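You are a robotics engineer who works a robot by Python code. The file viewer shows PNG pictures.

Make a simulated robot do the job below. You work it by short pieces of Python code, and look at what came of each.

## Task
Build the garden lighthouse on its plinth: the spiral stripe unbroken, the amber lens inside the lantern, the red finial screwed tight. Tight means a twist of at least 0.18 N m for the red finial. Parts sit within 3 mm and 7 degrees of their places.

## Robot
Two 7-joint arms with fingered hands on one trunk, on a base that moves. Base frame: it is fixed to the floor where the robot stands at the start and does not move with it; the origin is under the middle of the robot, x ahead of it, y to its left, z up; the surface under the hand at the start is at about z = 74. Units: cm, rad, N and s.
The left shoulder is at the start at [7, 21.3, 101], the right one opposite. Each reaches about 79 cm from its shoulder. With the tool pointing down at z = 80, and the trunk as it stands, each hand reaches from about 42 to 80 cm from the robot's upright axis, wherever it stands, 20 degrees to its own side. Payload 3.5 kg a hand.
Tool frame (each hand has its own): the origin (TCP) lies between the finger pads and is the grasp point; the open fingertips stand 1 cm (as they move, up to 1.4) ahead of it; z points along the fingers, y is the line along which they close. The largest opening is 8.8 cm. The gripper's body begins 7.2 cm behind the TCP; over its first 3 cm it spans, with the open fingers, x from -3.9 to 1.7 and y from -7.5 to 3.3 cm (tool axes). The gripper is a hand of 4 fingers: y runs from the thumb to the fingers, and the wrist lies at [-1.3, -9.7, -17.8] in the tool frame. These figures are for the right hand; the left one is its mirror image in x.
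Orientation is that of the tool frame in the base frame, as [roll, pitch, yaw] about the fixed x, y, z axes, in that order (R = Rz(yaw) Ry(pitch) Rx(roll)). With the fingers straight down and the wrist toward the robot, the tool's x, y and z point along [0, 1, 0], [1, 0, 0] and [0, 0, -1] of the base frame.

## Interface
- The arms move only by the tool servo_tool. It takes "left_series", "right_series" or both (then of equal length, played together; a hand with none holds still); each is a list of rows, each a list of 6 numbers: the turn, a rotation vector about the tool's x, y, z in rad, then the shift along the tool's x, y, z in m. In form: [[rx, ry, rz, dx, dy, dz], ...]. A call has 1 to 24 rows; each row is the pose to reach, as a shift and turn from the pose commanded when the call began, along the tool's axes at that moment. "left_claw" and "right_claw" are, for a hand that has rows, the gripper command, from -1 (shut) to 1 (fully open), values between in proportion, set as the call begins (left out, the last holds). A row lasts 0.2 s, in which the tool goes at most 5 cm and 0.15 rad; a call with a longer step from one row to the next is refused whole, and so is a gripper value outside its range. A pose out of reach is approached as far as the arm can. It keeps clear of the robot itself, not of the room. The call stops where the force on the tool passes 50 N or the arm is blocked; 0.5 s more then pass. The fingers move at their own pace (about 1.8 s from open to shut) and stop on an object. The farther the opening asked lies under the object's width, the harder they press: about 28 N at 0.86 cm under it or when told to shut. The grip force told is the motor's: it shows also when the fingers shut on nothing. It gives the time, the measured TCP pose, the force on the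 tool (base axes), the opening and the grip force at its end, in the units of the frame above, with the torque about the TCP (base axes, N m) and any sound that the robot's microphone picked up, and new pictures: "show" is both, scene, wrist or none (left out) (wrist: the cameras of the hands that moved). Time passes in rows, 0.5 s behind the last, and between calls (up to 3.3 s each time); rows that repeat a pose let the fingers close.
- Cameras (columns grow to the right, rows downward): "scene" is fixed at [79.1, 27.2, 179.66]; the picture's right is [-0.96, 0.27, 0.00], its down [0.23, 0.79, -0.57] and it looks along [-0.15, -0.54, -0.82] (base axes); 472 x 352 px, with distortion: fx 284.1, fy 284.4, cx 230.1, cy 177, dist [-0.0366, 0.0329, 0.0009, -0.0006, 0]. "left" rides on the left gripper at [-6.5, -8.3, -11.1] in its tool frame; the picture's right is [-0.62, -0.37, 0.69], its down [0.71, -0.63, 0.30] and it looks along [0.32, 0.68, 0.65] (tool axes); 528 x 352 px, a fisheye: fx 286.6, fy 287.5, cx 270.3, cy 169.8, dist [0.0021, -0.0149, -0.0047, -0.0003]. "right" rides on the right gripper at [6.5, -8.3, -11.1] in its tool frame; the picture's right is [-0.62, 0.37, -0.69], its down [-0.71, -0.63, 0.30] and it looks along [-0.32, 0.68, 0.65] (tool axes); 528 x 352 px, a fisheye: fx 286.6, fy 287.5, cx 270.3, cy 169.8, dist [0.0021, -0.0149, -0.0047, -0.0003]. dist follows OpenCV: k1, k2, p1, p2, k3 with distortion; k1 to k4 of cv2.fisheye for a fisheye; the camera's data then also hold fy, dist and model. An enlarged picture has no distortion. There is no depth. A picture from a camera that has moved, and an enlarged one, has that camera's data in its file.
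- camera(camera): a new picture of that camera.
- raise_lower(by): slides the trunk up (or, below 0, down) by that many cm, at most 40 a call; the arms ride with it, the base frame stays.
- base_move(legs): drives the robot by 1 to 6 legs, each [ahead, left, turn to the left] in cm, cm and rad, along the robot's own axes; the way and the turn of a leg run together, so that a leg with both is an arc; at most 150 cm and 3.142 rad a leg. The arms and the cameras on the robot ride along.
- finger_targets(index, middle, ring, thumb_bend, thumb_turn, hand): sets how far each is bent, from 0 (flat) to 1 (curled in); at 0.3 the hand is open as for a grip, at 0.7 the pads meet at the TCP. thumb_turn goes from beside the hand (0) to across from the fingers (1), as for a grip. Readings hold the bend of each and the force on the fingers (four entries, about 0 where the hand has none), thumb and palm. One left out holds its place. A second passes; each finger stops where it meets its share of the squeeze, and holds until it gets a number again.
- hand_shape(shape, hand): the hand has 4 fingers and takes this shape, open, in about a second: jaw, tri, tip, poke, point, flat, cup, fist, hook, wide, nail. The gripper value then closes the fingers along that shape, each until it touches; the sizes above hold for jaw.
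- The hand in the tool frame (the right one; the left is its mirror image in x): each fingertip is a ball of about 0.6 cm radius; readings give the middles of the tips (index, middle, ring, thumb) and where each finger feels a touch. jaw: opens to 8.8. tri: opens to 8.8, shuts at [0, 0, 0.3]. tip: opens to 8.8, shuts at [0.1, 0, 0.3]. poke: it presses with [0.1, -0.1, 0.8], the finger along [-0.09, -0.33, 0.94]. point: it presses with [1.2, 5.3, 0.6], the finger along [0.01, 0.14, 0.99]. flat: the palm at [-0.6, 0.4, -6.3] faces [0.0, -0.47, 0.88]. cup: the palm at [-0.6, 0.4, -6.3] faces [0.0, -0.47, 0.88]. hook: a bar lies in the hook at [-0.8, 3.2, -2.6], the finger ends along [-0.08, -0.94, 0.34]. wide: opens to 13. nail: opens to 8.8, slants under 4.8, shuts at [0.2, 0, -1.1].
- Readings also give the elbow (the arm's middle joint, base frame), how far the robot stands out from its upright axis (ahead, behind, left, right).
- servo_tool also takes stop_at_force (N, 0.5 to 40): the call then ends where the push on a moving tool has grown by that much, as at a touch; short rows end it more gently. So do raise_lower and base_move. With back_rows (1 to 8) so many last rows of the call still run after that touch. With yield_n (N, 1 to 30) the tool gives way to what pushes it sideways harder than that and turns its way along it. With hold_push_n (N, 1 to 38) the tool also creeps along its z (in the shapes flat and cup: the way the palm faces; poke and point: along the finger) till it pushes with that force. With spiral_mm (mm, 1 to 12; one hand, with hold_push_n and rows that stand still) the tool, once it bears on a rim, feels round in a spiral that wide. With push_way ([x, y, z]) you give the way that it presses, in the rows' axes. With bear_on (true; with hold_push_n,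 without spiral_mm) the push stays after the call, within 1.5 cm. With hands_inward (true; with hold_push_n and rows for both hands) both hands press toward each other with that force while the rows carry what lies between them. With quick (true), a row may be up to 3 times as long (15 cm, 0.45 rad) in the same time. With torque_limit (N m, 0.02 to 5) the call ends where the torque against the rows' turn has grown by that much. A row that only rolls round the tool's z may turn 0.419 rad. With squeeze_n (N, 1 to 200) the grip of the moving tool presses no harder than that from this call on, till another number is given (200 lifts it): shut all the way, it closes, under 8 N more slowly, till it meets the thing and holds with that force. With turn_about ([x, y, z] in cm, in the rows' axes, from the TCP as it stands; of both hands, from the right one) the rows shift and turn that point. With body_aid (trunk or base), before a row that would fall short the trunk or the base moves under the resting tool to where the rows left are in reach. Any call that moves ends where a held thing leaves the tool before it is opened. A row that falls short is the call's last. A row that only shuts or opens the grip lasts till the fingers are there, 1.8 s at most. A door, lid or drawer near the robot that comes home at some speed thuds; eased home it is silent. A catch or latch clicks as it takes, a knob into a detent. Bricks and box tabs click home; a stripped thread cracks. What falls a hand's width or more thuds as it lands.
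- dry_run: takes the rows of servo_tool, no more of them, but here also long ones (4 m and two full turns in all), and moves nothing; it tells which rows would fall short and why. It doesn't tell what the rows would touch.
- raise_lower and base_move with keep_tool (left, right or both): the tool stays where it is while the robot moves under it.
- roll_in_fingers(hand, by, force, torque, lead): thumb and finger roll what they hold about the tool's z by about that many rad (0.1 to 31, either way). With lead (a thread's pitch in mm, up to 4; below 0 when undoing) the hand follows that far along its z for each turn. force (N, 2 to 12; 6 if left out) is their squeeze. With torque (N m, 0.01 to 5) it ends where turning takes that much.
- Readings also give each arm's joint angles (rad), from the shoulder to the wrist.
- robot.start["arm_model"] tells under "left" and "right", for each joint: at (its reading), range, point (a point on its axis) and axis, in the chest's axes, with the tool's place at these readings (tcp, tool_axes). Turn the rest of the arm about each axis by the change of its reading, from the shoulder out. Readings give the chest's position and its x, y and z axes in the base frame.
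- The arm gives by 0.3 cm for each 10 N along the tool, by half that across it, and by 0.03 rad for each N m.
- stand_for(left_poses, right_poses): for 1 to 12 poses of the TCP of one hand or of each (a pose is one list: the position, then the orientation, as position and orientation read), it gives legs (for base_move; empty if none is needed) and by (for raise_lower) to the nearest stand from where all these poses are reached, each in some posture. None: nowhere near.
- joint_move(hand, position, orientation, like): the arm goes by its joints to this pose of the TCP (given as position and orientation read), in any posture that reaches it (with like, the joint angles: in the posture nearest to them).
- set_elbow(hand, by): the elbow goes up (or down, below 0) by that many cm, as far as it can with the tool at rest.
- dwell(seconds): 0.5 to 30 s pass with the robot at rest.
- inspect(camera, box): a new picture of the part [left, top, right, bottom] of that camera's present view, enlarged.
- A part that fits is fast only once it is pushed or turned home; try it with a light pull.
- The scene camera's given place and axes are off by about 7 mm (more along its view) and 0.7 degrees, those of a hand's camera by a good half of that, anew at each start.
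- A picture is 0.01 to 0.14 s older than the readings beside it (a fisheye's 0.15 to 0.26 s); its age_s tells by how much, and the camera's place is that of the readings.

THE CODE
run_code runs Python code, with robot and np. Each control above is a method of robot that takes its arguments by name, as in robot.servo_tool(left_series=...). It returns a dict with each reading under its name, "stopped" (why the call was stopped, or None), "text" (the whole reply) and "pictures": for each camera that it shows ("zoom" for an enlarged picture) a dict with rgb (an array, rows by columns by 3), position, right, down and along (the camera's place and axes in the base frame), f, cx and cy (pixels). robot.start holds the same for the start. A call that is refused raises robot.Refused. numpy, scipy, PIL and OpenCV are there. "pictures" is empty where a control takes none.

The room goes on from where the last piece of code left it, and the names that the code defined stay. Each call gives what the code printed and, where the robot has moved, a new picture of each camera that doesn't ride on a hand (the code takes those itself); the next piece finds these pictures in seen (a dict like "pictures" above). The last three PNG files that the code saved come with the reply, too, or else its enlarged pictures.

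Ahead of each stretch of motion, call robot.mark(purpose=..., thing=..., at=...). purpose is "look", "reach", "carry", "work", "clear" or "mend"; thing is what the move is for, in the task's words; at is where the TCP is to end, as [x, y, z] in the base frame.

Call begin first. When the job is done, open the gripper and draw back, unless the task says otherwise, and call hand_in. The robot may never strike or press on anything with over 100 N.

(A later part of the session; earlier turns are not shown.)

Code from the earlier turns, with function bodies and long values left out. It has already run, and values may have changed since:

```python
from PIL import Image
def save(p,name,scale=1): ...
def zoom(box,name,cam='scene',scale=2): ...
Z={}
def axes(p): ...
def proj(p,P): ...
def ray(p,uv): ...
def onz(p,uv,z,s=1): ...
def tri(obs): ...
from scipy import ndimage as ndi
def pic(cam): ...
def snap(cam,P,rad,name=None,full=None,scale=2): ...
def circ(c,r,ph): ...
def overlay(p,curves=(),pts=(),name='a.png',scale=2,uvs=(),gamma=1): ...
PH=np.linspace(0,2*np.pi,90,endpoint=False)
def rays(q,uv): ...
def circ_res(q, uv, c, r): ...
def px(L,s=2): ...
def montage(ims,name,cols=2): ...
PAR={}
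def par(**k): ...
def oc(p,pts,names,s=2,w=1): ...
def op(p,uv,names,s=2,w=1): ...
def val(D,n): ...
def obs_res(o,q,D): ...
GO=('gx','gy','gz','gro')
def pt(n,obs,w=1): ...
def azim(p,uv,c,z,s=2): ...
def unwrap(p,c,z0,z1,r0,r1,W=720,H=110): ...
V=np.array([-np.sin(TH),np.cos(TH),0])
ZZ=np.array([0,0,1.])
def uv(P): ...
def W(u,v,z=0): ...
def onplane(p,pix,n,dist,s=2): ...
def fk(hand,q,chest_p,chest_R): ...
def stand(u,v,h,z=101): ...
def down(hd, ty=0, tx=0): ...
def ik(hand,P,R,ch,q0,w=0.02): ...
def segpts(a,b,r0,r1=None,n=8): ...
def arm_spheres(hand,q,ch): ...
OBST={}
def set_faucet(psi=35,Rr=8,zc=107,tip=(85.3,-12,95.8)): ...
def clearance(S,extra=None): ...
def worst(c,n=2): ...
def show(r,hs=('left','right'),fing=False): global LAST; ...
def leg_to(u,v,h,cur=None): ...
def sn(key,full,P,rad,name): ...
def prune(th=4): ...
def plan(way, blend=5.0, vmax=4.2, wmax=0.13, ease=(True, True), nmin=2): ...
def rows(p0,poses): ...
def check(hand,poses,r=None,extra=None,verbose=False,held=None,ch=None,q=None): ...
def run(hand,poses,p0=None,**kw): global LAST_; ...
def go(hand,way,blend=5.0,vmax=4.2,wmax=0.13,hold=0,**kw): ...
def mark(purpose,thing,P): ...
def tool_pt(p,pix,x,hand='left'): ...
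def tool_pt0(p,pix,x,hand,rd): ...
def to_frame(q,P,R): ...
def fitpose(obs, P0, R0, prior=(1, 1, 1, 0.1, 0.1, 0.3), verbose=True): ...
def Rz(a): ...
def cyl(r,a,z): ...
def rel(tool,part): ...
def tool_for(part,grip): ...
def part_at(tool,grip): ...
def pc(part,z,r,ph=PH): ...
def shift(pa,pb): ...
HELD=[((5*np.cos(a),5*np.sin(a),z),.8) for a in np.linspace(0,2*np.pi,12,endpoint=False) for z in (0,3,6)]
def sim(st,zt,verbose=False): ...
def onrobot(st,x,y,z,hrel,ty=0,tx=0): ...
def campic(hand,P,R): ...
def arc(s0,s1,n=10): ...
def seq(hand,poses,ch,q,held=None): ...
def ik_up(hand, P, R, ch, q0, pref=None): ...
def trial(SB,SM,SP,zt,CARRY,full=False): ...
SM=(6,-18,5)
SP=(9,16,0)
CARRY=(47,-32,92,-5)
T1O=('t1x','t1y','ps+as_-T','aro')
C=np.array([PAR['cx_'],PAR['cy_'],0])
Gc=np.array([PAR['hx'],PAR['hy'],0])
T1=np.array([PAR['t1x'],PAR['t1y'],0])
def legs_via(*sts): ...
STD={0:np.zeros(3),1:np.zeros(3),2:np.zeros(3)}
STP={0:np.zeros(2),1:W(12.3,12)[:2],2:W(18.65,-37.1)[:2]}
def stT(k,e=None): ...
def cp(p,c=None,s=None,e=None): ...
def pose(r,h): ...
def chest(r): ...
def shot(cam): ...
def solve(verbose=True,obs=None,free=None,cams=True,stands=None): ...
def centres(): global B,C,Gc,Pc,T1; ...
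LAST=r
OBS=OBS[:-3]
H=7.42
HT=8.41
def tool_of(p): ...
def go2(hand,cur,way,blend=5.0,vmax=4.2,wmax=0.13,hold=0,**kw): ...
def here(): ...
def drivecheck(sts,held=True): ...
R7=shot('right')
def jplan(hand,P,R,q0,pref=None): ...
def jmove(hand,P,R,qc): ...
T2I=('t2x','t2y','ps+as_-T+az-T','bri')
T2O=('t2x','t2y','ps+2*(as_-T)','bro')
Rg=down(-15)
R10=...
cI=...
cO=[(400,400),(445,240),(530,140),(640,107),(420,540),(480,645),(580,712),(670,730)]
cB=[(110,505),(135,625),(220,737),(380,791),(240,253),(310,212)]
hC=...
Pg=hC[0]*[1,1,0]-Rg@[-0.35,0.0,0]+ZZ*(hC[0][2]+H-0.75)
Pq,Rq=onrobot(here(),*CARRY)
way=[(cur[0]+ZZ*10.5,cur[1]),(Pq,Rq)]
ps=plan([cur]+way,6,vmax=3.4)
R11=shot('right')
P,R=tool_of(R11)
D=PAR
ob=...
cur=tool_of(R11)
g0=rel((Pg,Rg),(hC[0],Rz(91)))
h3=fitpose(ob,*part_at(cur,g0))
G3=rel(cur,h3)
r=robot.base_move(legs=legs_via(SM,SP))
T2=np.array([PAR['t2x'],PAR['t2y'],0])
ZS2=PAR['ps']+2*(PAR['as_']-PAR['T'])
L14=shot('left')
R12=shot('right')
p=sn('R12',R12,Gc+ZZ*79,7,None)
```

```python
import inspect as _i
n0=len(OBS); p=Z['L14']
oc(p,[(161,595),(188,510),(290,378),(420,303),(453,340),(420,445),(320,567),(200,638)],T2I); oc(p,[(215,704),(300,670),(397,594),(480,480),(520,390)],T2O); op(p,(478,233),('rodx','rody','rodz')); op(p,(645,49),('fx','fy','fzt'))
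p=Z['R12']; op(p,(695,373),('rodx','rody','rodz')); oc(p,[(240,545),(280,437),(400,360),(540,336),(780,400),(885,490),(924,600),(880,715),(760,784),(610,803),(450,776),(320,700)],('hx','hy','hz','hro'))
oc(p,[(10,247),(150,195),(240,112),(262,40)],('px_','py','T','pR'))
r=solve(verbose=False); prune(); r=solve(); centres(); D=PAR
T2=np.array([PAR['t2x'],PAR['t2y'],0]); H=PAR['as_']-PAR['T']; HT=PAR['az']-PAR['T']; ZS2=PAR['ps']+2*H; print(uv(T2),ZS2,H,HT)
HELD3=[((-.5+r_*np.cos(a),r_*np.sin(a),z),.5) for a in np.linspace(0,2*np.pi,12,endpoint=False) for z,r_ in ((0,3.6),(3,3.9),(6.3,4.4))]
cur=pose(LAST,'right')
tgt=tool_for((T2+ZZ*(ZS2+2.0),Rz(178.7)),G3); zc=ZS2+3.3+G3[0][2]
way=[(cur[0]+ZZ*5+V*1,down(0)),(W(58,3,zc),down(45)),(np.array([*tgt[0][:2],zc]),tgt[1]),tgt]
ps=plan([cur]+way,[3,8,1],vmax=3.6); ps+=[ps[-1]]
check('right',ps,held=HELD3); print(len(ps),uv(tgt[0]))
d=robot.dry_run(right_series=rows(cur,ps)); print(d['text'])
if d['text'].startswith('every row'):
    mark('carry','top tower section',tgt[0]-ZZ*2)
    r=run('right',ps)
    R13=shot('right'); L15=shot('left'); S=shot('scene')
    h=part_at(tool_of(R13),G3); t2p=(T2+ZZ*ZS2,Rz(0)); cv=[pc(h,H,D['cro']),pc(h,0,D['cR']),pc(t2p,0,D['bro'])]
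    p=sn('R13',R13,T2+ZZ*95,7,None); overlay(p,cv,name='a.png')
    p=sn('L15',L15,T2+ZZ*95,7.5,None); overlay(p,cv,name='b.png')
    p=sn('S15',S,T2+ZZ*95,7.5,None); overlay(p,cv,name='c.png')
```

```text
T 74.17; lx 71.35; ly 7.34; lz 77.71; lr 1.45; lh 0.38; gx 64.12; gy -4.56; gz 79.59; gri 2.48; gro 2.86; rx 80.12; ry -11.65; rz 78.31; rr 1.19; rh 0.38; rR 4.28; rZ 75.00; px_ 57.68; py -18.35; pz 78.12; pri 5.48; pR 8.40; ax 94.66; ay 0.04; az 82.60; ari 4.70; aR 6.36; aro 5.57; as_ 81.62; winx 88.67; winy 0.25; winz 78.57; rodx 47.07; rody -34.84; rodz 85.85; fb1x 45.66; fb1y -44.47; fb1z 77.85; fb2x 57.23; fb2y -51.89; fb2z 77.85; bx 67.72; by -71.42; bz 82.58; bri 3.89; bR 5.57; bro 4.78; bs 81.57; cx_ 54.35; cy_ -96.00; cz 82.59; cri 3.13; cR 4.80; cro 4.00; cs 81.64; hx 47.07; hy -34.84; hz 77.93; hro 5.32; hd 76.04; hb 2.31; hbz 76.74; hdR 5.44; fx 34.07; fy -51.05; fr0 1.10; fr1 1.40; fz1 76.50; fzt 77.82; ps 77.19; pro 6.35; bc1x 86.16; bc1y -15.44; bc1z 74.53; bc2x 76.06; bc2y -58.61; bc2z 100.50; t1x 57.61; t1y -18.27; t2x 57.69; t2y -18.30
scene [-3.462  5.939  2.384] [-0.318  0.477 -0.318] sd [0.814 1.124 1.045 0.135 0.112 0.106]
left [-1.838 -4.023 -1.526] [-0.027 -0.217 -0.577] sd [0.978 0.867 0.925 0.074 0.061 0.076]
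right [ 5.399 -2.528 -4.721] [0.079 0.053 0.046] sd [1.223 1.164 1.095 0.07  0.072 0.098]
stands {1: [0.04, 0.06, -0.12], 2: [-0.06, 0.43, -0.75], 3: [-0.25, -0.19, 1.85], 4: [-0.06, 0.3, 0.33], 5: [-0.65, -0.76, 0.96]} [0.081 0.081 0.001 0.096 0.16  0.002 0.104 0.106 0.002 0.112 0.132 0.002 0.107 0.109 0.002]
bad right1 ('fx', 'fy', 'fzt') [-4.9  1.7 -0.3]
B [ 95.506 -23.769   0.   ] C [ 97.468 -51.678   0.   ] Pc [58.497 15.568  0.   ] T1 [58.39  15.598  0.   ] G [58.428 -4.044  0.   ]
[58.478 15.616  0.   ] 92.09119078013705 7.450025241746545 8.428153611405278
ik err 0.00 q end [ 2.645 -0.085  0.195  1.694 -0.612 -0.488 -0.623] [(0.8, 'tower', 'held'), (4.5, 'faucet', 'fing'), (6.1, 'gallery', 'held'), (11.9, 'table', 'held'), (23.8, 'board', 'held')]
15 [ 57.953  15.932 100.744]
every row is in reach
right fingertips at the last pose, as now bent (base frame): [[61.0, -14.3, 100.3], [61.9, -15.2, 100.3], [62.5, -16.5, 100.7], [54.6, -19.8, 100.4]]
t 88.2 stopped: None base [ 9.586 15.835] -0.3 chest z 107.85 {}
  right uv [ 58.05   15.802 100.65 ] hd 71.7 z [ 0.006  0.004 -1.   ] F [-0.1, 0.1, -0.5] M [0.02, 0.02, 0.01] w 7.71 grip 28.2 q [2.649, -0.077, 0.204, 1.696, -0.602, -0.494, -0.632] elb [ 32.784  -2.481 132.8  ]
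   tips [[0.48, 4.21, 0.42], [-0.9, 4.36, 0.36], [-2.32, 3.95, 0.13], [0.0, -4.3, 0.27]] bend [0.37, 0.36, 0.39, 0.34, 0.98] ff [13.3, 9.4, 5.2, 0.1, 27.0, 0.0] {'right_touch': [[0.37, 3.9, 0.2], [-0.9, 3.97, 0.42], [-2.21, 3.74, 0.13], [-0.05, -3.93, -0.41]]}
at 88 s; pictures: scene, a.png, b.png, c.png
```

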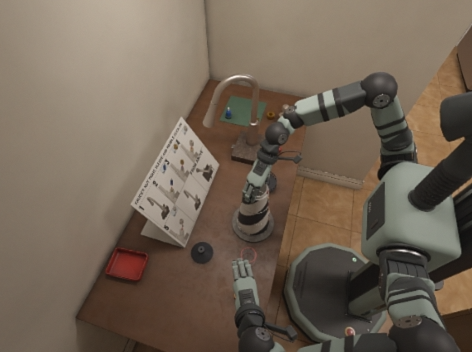

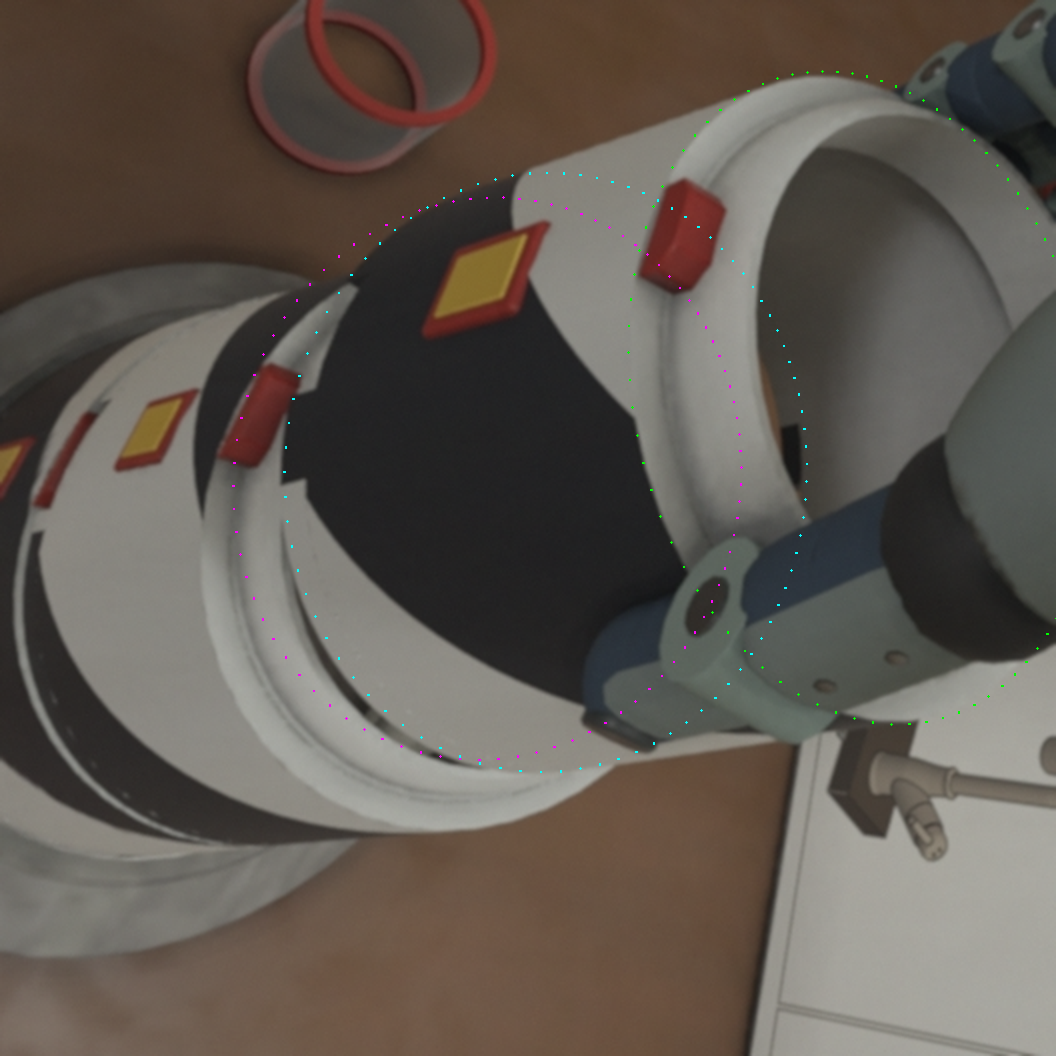

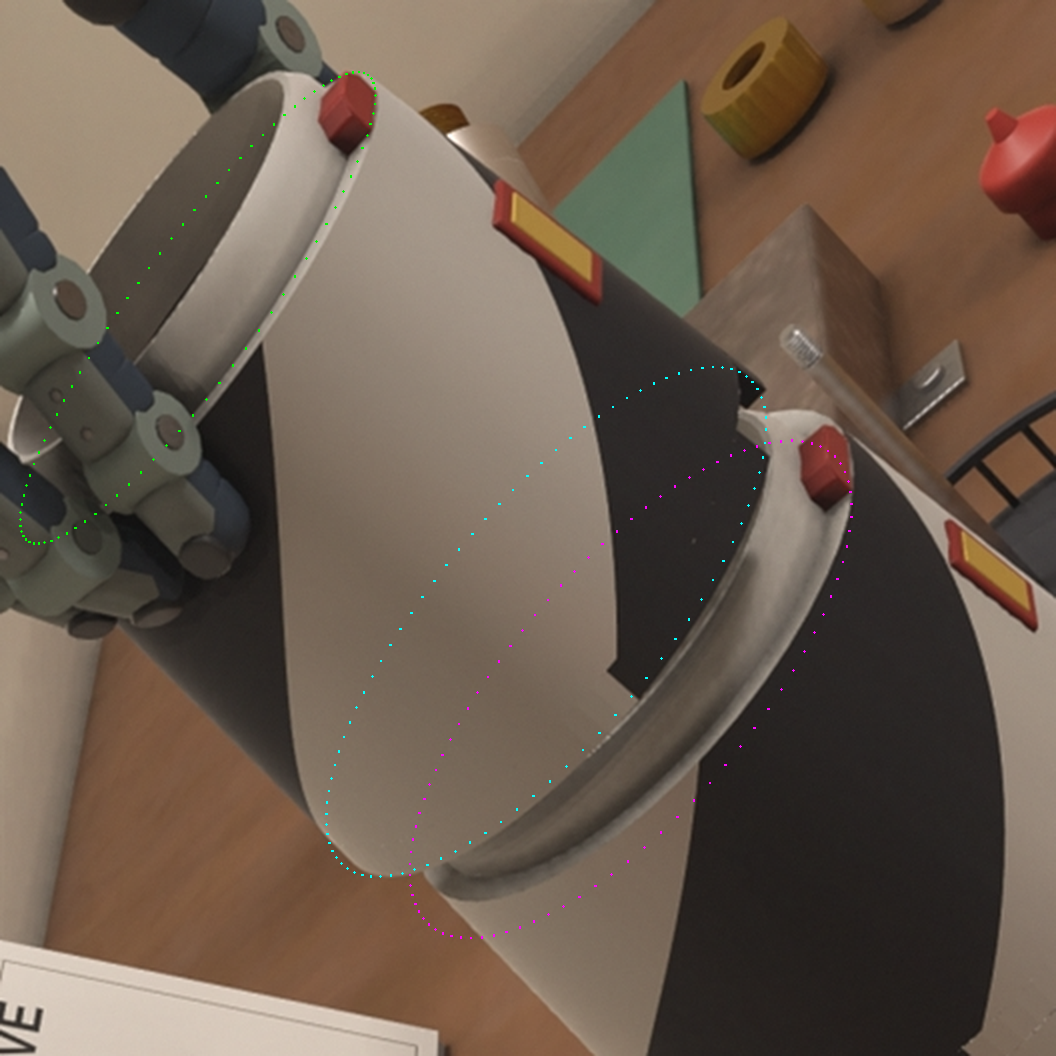

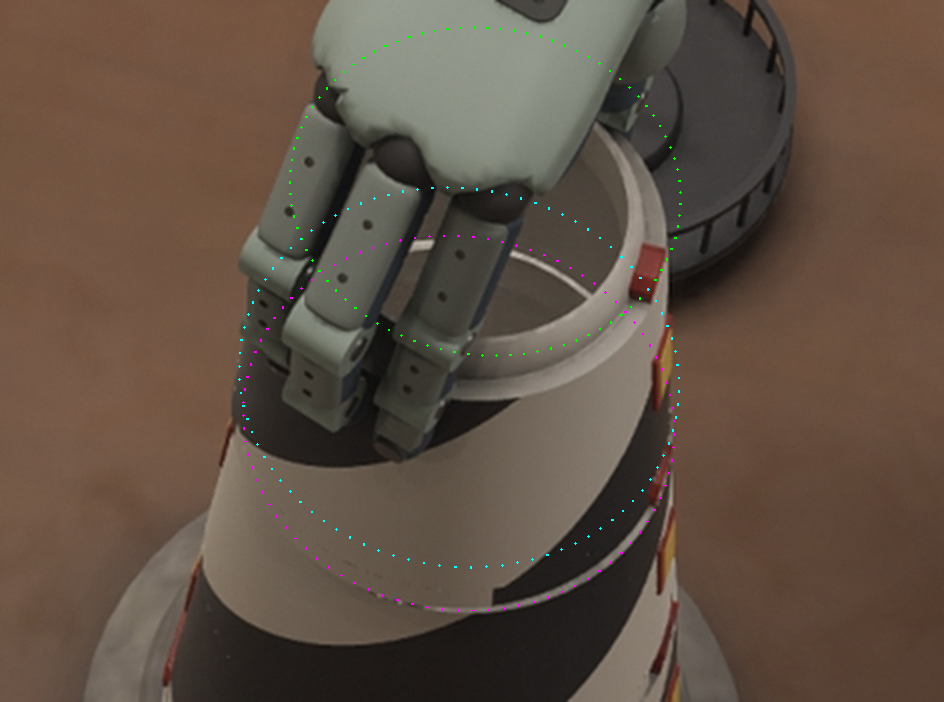

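```python
stale={Z['L9_t1']['st'],R7['st'],Z['L13']['st'],Z['L14']['st'],Z['R12']['st']}
OBS=[o for o in OBS if o[1]['st'] not in stale]
for k in STD: STD[k]=np.zeros(3)
p=Z['L15']; oc(p,[(480,901),(560,874),(700,760),(800,620),(852,500),(805,410)],T2O); op(p,(790,335),('rodx','rody','rodz')); op(p,(996,112),('fx','fy','fzt'))
p=Z['R13']; oc(p,[(202,570),(230,690),(320,795),(440,831),(540,810),(270,355),(330,298)],T2O); oc(p,[(14,600),(40,730),(130,818),(25,525)],T1O)
oc(p,[(496,50),(470,107),(420,126),(340,88),(306,15)],GO)
r=solve(verbose=False); prune(); r=solve(); centres(); D=PAR
T2=np.array([PAR['t2x'],PAR['t2y'],0]); H=PAR['as_']-PAR['T']; HT=PAR['az']-PAR['T']; ZS2=PAR['ps']+2*H; print(uv(T2),ZS2,H,HT)
p=Z['R13']
ob=[('c',p,[(757,320),(775,215),(830,142),(910,114),(990,143),(770,430),(805,515)],(HT,D['cri'])),
('c',p,[(670,185),(740,102),(825,75),(640,450),(680,560)],(H,D['cro'])),
('c',p,[(281,490),(305,605),(370,700),(480,763),(400,230),(470,189)],(0,D['cR'])),
('p',p,(281,485),cyl(D['cR'],25.8,0)),('p',p,(350,282),cyl(D['cR'],-11.4,0)),('p',p,(292,396),cyl(D['cR'],11.4,0)),
('c',Z['L15'],[(380,877),(460,853),(560,779),(640,698),(735,570),(325,835)],(0,D['cR'])),('c',Z['L15'],[(200,425),(265,340),(330,232),(372,130)],(H,D['cro'])),
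('c',Z['S15'],[(492,605),(580,579),(630,535),(400,597)],(0,D['cR'])),('c',Z['S15'],[(500,401),(580,374),(630,325)],(H,D['cro']))]
h=part_at(tool_of(R13),G3); h3=fitpose(ob,*h); fitpose(ob[:6],*h); print(uv(h[0]))
t2p=(T2+ZZ*ZS2,Rz(0)); cv=[pc(h3,H,D['cro']),pc(h3,0,D['cR']),pc(t2p,0,D['bro'])]
montage([overlay(Z[k],cv,name=None,scale=1.5) for k in('R13','L15','S15')],'a.png',3)
```

```text
T 74.14; lx 71.39; ly 7.33; lz 77.68; lr 1.45; lh 0.38; gx 64.16; gy -4.57; gz 79.56; gri 2.48; gro 2.86; rx 80.18; ry -11.67; rz 78.27; rr 1.19; rh 0.38; rR 4.28; rZ 74.96; px_ 57.73; py -18.37; pz 78.10; pri 5.48; pR 8.39; ax 94.72; ay 0.04; az 82.57; ari 4.71; aR 6.36; aro 5.57; as_ 81.59; winx 88.73; winy 0.25; winz 78.53; rodx 47.14; rody -34.87; rodz 85.86; fb1x 45.73; fb1y -44.49; fb1z 77.84; fb2x 57.29; fb2y -51.90; fb2z 77.85; bx 67.80; by -71.43; bz 82.55; bri 3.90; bR 5.57; bro 4.77; bs 81.54; cx_ 54.45; cy_ -96.00; cz 82.56; cri 3.13; cR 4.80; cro 4.00; cs 81.61; hx 47.13; hy -34.87; hz 77.90; hro 5.33; hd 76.02; hb 2.31; hbz 76.72; hdR 5.44; fx 34.11; fy -51.10; fr0 1.10; fr1 1.40; fz1 76.47; fzt 77.80; ps 77.18; pro 6.35; bc1x 86.22; bc1y -15.45; bc1z 74.50; bc2x 76.16; bc2y -58.64; bc2z 100.47; t1x 57.66; t1y -18.31; t2x 57.76; t2y -18.35
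scene [-2.697  5.266  3.37 ] [-0.468  0.392 -0.346] sd [0.903 1.139 1.073 0.133 0.116 0.11 ]
left [-1.396 -3.673 -0.616] [-0.029 -0.222 -0.548] sd [1.071 0.93  1.006 0.072 0.057 0.071]
right [ 5.549 -3.265 -4.549] [0.101 0.019 0.114] sd [1.251 1.248 1.12  0.068 0.068 0.087]
stands {1: [0.07, 0.08, -0.5], 2: [-0.06, 0.43, -0.3], 3: [-0.19, -0.13, 2.59], 4: [-0.12, 0.28, 2.38], 5: [-0.08, 0.08, -1.36]} [0.075 0.08  0.001 0.094 0.165 0.002 0.105 0.122 0.002 0.206 0.219 0.003 0.089 0.107 0.002]
bad right1 ('fx', 'fy', 'fzt') [-4.9  1.8 -0.4]
B [ 95.582 -23.73    0.   ] C [ 97.547 -51.625   0.   ] Pc [58.549 15.574  0.   ] T1 [58.456 15.59   0.   ] G [58.49  -4.036  0.   ]
[58.56  15.615  0.   ] 92.06900639954179 7.445306408375913 8.426241383110877
fit [58.728 16.528 93.897] axis [0.005 0.003 1.   ] az 178.7 sd [0.015 0.015 0.013 0.002 0.002 0.006] rms [1.5, 0.9, 1.1, 0.3, 0.7, 0.3, 3.5, 1.3, 3.1, 3.3]
fit [58.718 16.509 94.025] axis [ 0.001 -0.005  1.   ] az 178.8 sd [0.022 0.02  0.057 0.003 0.004 0.006] rms [0.8, 0.5, 1.3, 0.5, 0.7, 0.4]
[58.681 16.492 93.991]
at 88 s; pictures: none, as the robot has not moved
```

```python
cur=tool_of(R13); hm=((h3[0]+h[0])/2*[0,0,1]+h3[0]*[1,1,0],h3[1]); G3=rel(cur,hm); seat=T2+ZZ*ZS2
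t_a=tool_for((seat+ZZ*1.45,Rz(178.7)),G3); t_b=tool_for((seat-ZZ*0.55,Rz(178.7)),G3)
mark('carry','top tower section',t_b[0]+ZZ*.55)
r=go2('right',cur,[t_a,t_b],blend=.3,vmax=.4,wmax=.02,hold=2,stop_at_force=9)
h=part_at(pose(LAST,'right'),G3); print('ring bottom',uv(h[0]),r.get('right_mean force'))
L16=shot('left'); S=shot('scene'); t3p=(seat,Rz(-1.3)); cv=[pc(t3p,H,D['cro']),pc(t3p,0,D['cR'])]
p=sn('L16',L16,T2+ZZ*94,7.5,None); overlay(p,cv,name='a.png'); p=sn('S16',S,T2+ZZ*94,7.5,None); overlay(p,cv,name='b.png');
```

```text
t 91.1 stopped: None base [ 9.586 15.835] -0.3 chest z 107.87 {}
  right uv [57.86  15.744 98.76 ] hd 71.5 z [ 0.017  0.012 -1.   ] F [-0.7, -0.3, 7.9] M [0.07, -0.09, 0.01] w 7.8 grip 28.3 q [2.63, -0.073, 0.176, 1.751, -0.604, -0.429, -0.689] elb [ 33.493  -2.811 132.27 ]
   tips [[0.48, 4.21, 0.42], [-0.86, 4.27, 0.45], [-2.32, 3.95, 0.13], [-0.05, -4.32, 0.29]] bend [0.37, 0.36, 0.39, 0.33, 0.98] ff [13.5, 9.4, 4.3, 0.0, 26.2, 0.0] {'right_touch': [[0.41, 3.94, 0.16], [-0.84, 3.97, 0.46], [-2.19, 3.7, 0.12], [0.01, -3.89, -0.6]]}
ring bottom [58.508 15.523 92.064] [-0.74, 0.02, 7.42]
at 91 s; pictures: scene, a.png, b.png
```

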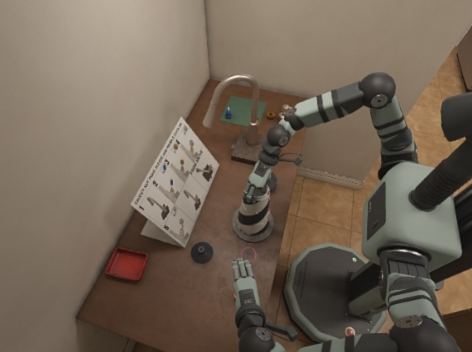

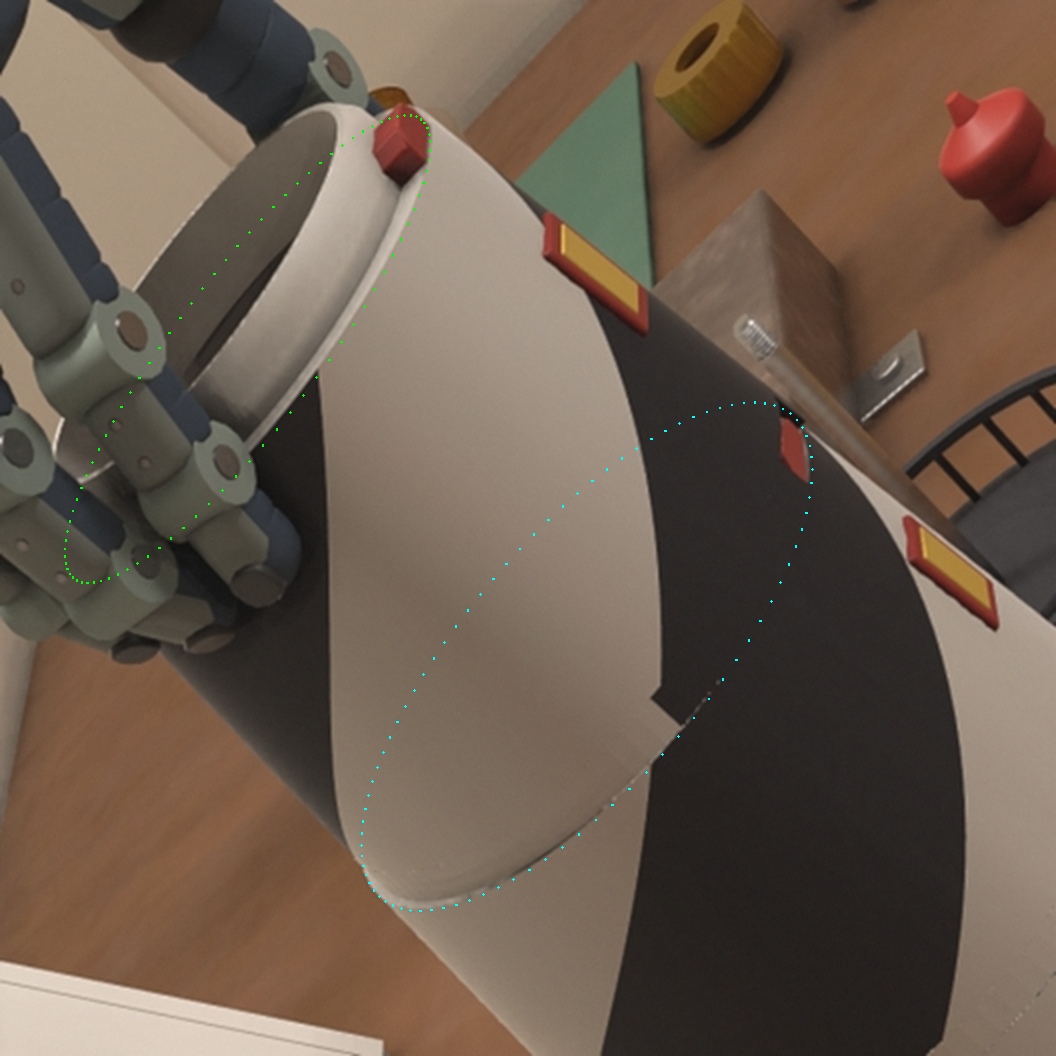

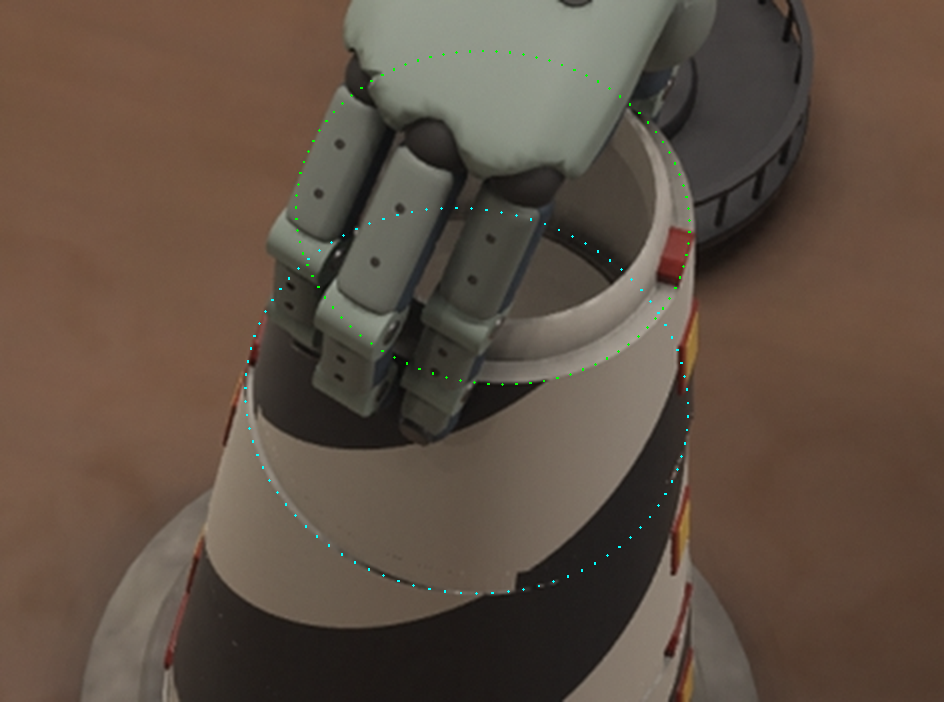

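```python
cur=pose(LAST,'right')
mark('clear','top tower section',cur[0]+ZZ*9)
r=robot.servo_tool(right_series=[[0,0,0,0,0,0]],right_claw=0.55); show(r,('right',),True)
assert r['right_gripper_width']>9.5
r=robot.raise_lower(by=9); show(r)
OBST['tower']=[(T2+circ((0,0,z),rr,[a])[0],.6) for a in np.linspace(0,6.28,16) for z,rr in ((76,7.8),(80,5.5),(85,5),(89,4.5),(92,4.2),(96,3.8),(99,3.4),(100,2.8))]
ql=np.array(LAST['left_joint angles']); ch=chest(LAST)
for P_,hd,tx in [(W(48,38,91),-65,-25),(W(48,38,91),-60,-30),(W(49,38,91),-55,-30),(W(49,37,92),-60,-35)]:
    R_=down(hd,0,tx); q,e,w=seq('left',plan([pose(LAST,'left'),(P_,R_)]),ch,ql); c_=campic('left',P_,R_)
    print(q,e,w,uv(c_['position']),proj(c_,[Gc+ZZ*75,T2+ZZ*99.5,T2+ZZ*103,T2+ZZ*110]).round().tolist(),uv(fk('left',q,*ch)[2][3]))
```

```text
t 93.3 stopped: None base [ 9.586 15.835] -0.3 chest z 107.91 {}
  right uv [57.94  15.712 98.75 ] hd 71.5 z [ 0.016  0.01  -1.   ] F [-0.3, -0.1, 0.6] M [0.01, -0.04, 0.05] w 10.12 grip 0.1 q [2.632, -0.075, 0.178, 1.751, -0.604, -0.429, -0.688] elb [ 33.493  -2.811 132.27 ]
   tips [[0.43, 5.48, -0.08], [-1.0, 5.57, 0.03], [-2.31, 5.77, -0.28], [0.1, -5.6, -0.22]] bend [0.27, 0.26, 0.25, 0.08, 0.98] ff [0.0, 0.0, 0.1, 0.0, 0.1, 0.0] {}
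t 95.0 stopped: None base [ 9.586 15.835] -0.3 chest z 116.87 {}
  left uv [ 53.67   48.032 110.98 ] hd -64.9 z [ 0.106 -0.237 -0.966] F [0.2, -0.4, 0.3] M [-0.02, -0.03, 0.01] w 12.99 grip 0.0 q [2.885, 0.609, -0.524, 1.752, -0.871, -0.867, -1.122] elb [ 24.879  55.291 138.65 ]
  right uv [ 57.926  15.715 107.68 ] hd 71.5 z [ 0.014  0.011 -1.   ] F [0.2, 0.1, -0.2] M [0.02, -0.01, 0.03] w 9.92 grip 0.1 q [2.632, -0.075, 0.175, 1.754, -0.606, -0.426, -0.689] elb [ 33.082  -2.575 141.25 ]
[ 2.313  0.77  -0.385  2.119 -0.879 -0.32  -1.791] 0.0 [(12.6, 'tower', 'fing'), (32.6, 'board', 'fing'), (35.8, 'gallery', 'fing')] [36.947 46.322 97.552] [[353.0, 104.0], [215.0, 70.0], [193.0, 55.0], [151.0, 26.0]] [ 33.762  58.532 128.645]
[ 2.295  0.883 -0.377  2.142 -0.902 -0.285 -1.841] 0.0 [(13.1, 'tower', 'fing'), (32.7, 'board', 'fing'), (36.5, 'gallery', 'fing')] [36.002 45.781 96.463] [[380.0, 104.0], [239.0, 66.0], [218.0, 50.0], [177.0, 22.0]] [ 32.1    60.695 126.656]
[ 2.295  0.897 -0.361  2.169 -0.898 -0.189 -1.829] 0.0 [(12.9, 'tower', 'fing'), (31.5, 'board', 'fing'), (36.6, 'gallery', 'fing')] [36.369 44.706 96.463] [[398.0, 89.0], [252.0, 48.0], [230.0, 32.0], [188.0, 2.0]] [ 31.892  60.92  126.436]
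[ 2.25   0.926 -0.309  2.115 -0.941 -0.307 -1.833] 0.0 [(12.3, 'tower', 'fing'), (32.6, 'board', 'fing'), (36.5, 'gallery', 'fing')] [36.788 45.152 96.332] [[401.0, 121.0], [259.0, 78.0], [237.0, 62.0], [196.0, 32.0]] [ 31.884  61.336 125.355]
at 95 s; pictures: scene
```

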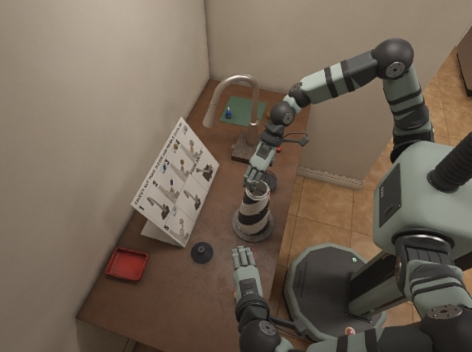

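```python
def both(pl,pr,cl=None,cr=None,**kw):
    n=max(len(pl),len(pr)); pl=pl+[pl[-1]]*(n-len(pl)); pr=pr+[pr[-1]]*(n-len(pr))
    r=robot.servo_tool(left_series=rows(cl or pose(LAST,'left'),pl),right_series=rows(cr or pose(LAST,'right'),pr),**kw); show(r,fing=True); return r
mark('reach','gallery with its rod',Gc+ZZ*82.5)
r=robot.hand_shape(shape='tri',hand='right'); show(r,('right',),True)
POBS=(W(48,38,91),down(-65,0,-25))
pl_=plan([pose(LAST,'left'),POBS],vmax=3.2)
pr_=plan([pose(LAST,'right'),(Gc+ZZ*105+V*2,down(35)),(Gc+ZZ*92,down(20))],8,vmax=3.8)
check('left',pl_); check('right',pr_); print(len(pl_),len(pr_))
n=max(len(pl_),len(pr_))
print(robot.dry_run(left_series=rows(pose(LAST,'left'),pl_))['text'],robot.dry_run(right_series=rows(pose(LAST,'right'),pr_))['text'])
r=both(pl_,pr_+[pr_[-1]],right_claw=-0.35)
```

```text
t 95.9 stopped: None base [ 9.586 15.835] -0.3 chest z 116.87 {}
  right uv [ 57.875  15.646 107.85 ] hd 71.5 z [ 0.016  0.01  -1.   ] F [0.7, 0.4, 0.0] M [-0.03, -0.04, -0.01] w 8.18 grip 0.1 q [2.634, -0.075, 0.175, 1.752, -0.606, -0.428, -0.688] elb [ 33.298  -2.876 141.39 ]
   tips [[0.71, 5.02, 0.28], [-0.72, 5.07, 0.35], [-2.2, -0.59, -4.27], [-0.04, -5.02, 0.14]] bend [0.31, 0.3, 0.93, 0.34, 0.97] ff [0.1, 0.1, 0.1, 0.1, 0.0, 0.1] {}
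ik err 0.00 q end [ 2.311  0.769 -0.383  2.117 -0.879 -0.32  -1.789] [(12.6, 'tower', 'fing'), (13.6, 'table', 'fing'), (32.6, 'board', 'fing'), (35.8, 'gallery', 'fing'), (47.8, 'back', 'fing')]
ik err 0.00 q end [ 2.402  0.085 -0.135  2.1   -0.336  0.273 -0.497] [(5.2, 'tower', 'fing'), (7.1, 'gallery', 'fing'), (16.2, 'table', 'fing'), (16.5, 'faucet', 'wrist'), (19.8, 'board', 'fing')]
10 11
every row is in reach
left fingertips at the last pose, as now bent (base frame): [[59.7, 0.4, 95.1], [61.1, 0.1, 95.1], [62.5, 0.0, 95.4], [61.9, 13.1, 89.2]] every row is in reach
right fingertips at the last pose, as now bent (base frame): [[52.2, -35.2, 91.5], [52.1, -36.6, 91.5], [46.4, -36.8, 96.4], [42.5, -33.8, 91.7]]
t 100.7 stopped: None base [ 9.586 15.835] -0.3 chest z 116.94 {}
  left uv [48.095 38.036 91.03 ] hd -64.9 z [ 0.178 -0.386 -0.905] F [-0.3, 0.1, -0.4] M [0.02, 0.02, 0.06] w 12.99 grip 0.0 q [2.3, 0.742, -0.408, 2.115, -0.929, -0.318, -1.778] elb [ 33.842  57.773 128.78 ]
   tips [[-0.6, 6.99, -1.16], [0.86, 7.11, -1.08], [2.27, 7.25, -1.44], [-0.06, -7.13, -1.32]] bend [0.13, 0.15, 0.12, 0.0, 1.0] ff [0.0, 0.1, 0.0, 0.1, 0.1, 0.0] {}
  right uv [58.786 -3.889 91.8  ] hd 20.1 z [ 0.005 -0.    -1.   ] F [0.0, -0.6, -0.5] M [-0.04, -0.01, 0.02] w 2.94 grip 0.1 q [2.402, 0.087, -0.122, 2.101, -0.325, 0.286, -0.496] elb [ 38.499  -8.348 136.51 ]
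   tips [[0.65, 1.96, 0.31], [-0.71, 1.97, 0.25], [-2.09, -0.53, -4.63], [0.05, -2.11, 0.22]] bend [0.57, 0.57, 0.95, 0.56, 1.0] ff [0.0, 0.0, 0.1, 0.0, 0.0, 0.1] {}
at 101 s; pictures: scene
```

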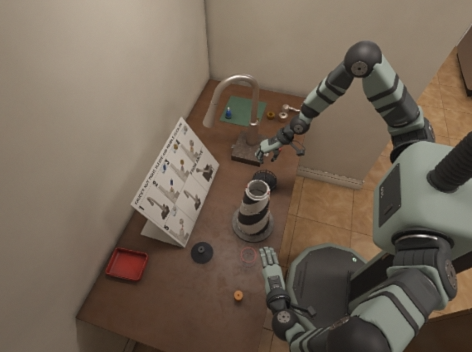

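```python
L17=shot('left'); R14=shot('right'); S17=shot('scene')
p=sn('L17_gal',L17,Gc+ZZ*76,6,None); overlay(p,name='a.png',gamma=.45)
t3p=(T2+ZZ*ZS2,Rz(-1.3)); cv=[pc(t3p,H,D['cro']),pc(t3p,HT,D['cri'])]
p=sn('S17',S17,T2+ZZ*97,6.5,None); overlay(p,cv,name='b.png')
p=sn('L17_t3',L17,T2+ZZ*97,6.5,None); overlay(p,cv,name='c.png')
```

```text
at 101 s; pictures: a.png, b.png, c.png
```

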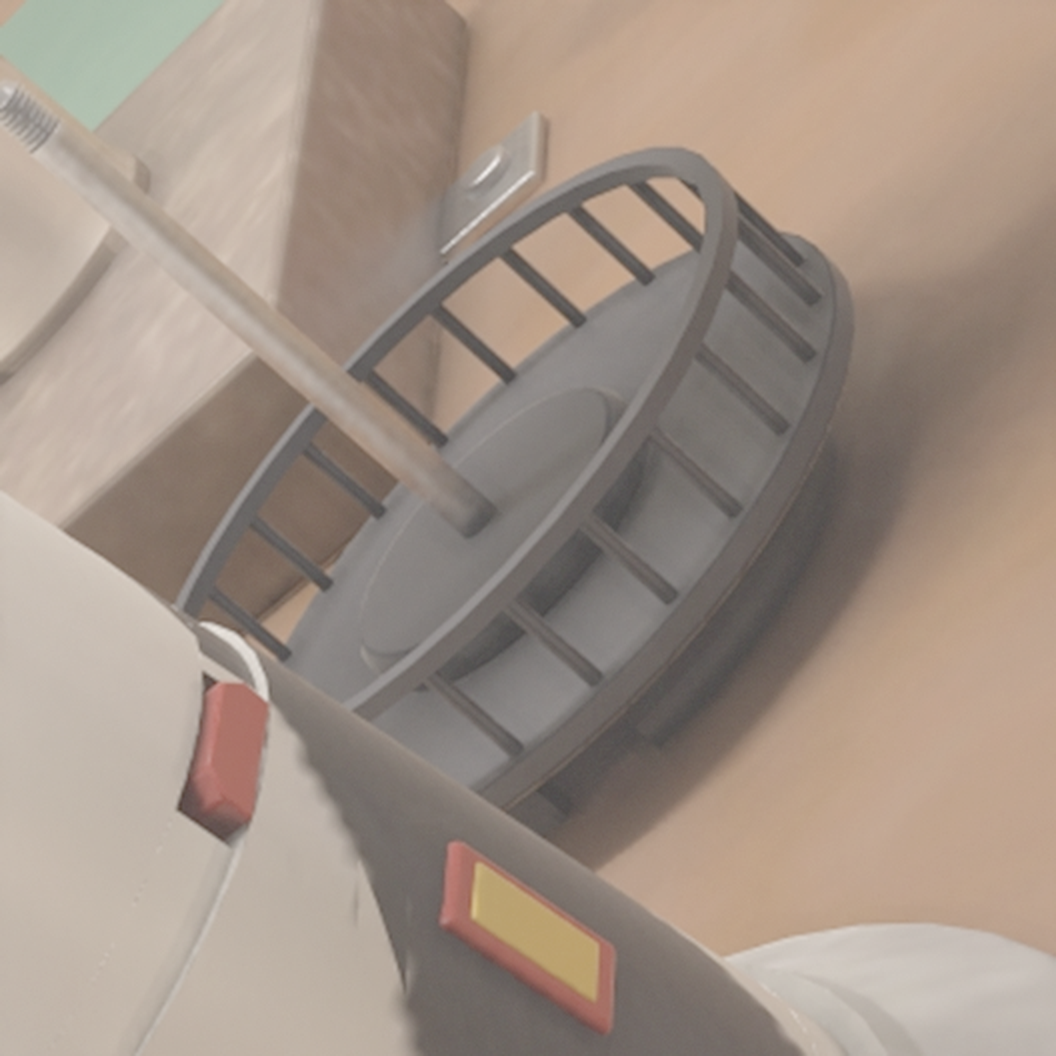

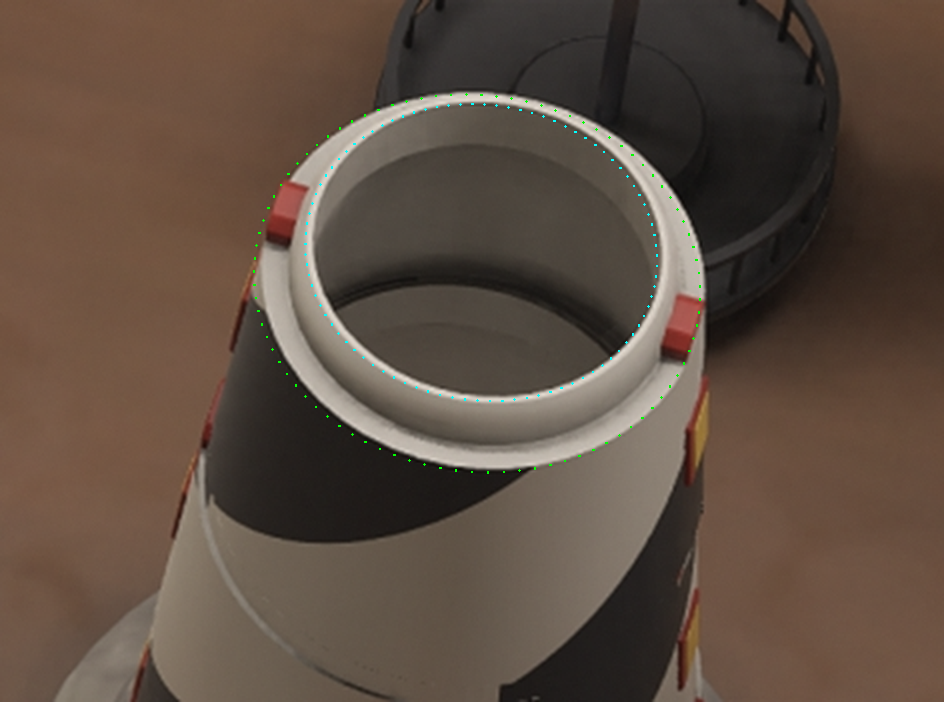

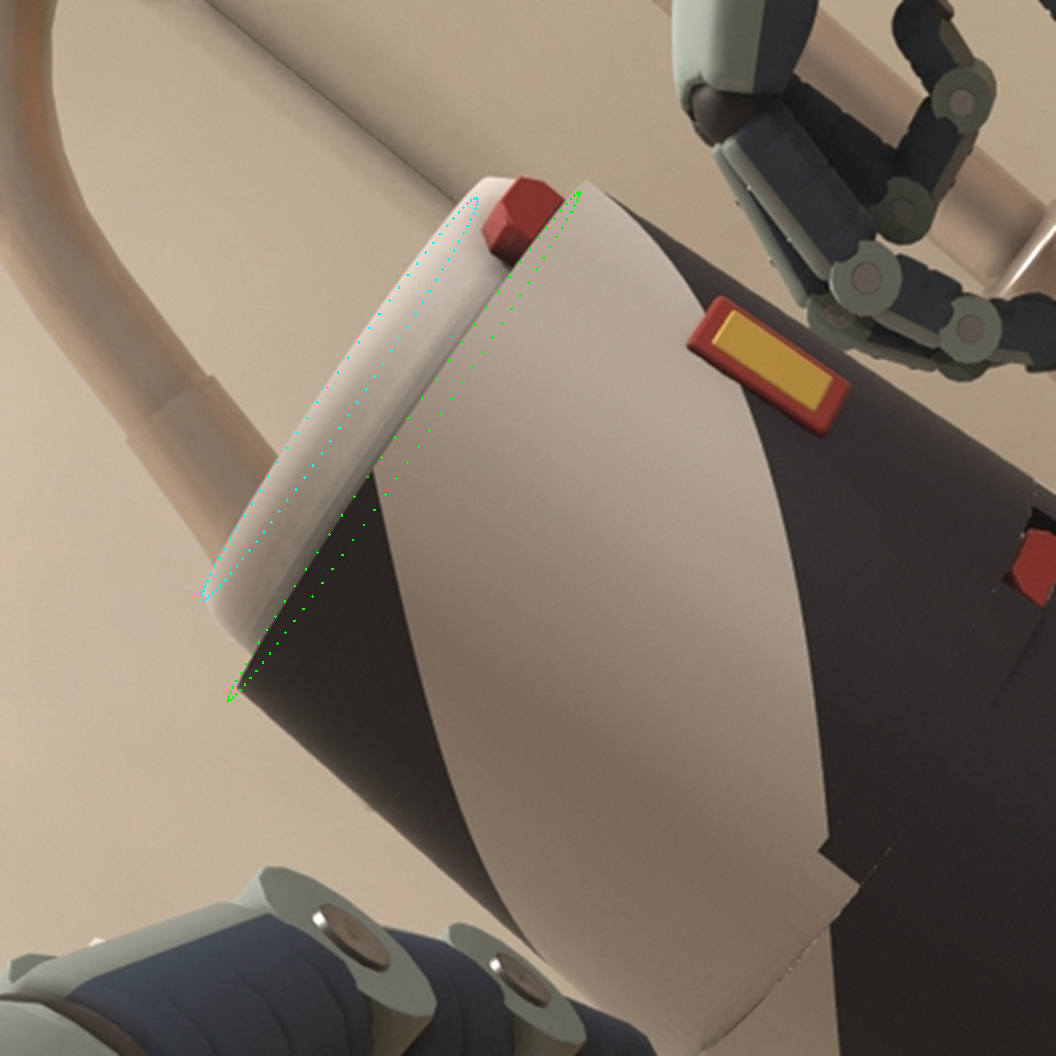

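```python
p=Z['L17_gal']; a=np.asarray(p['rgb']).astype(float); crop=a[300:460,230:430]; lo,hi=np.percentile(crop,1),np.percentile(crop,55)
Image.fromarray(np.clip((ndi.gaussian_filter(crop,(.7,.7,0))-lo)/(hi-lo)*255,0,255).astype(np.uint8)).resize((1000,800),Image.BICUBIC).save('a.png')
q=sn('R14',R14,Gc+ZZ*80.5,7,None); overlay(q,[circ(Gc+ZZ*PAR['hz'],PAR['hro'],PH)],[Gc+ZZ*PAR['rodz']],name='b.png')
print([azim(p,u,Gc,PAR['T']) for u in [(657,748),(557,828),(572,812)]])
```

```text
[(73.9, 4.09), (49.7, 4.12), (53.1, 3.98)]
at 101 s; pictures: a.png, b.png
```

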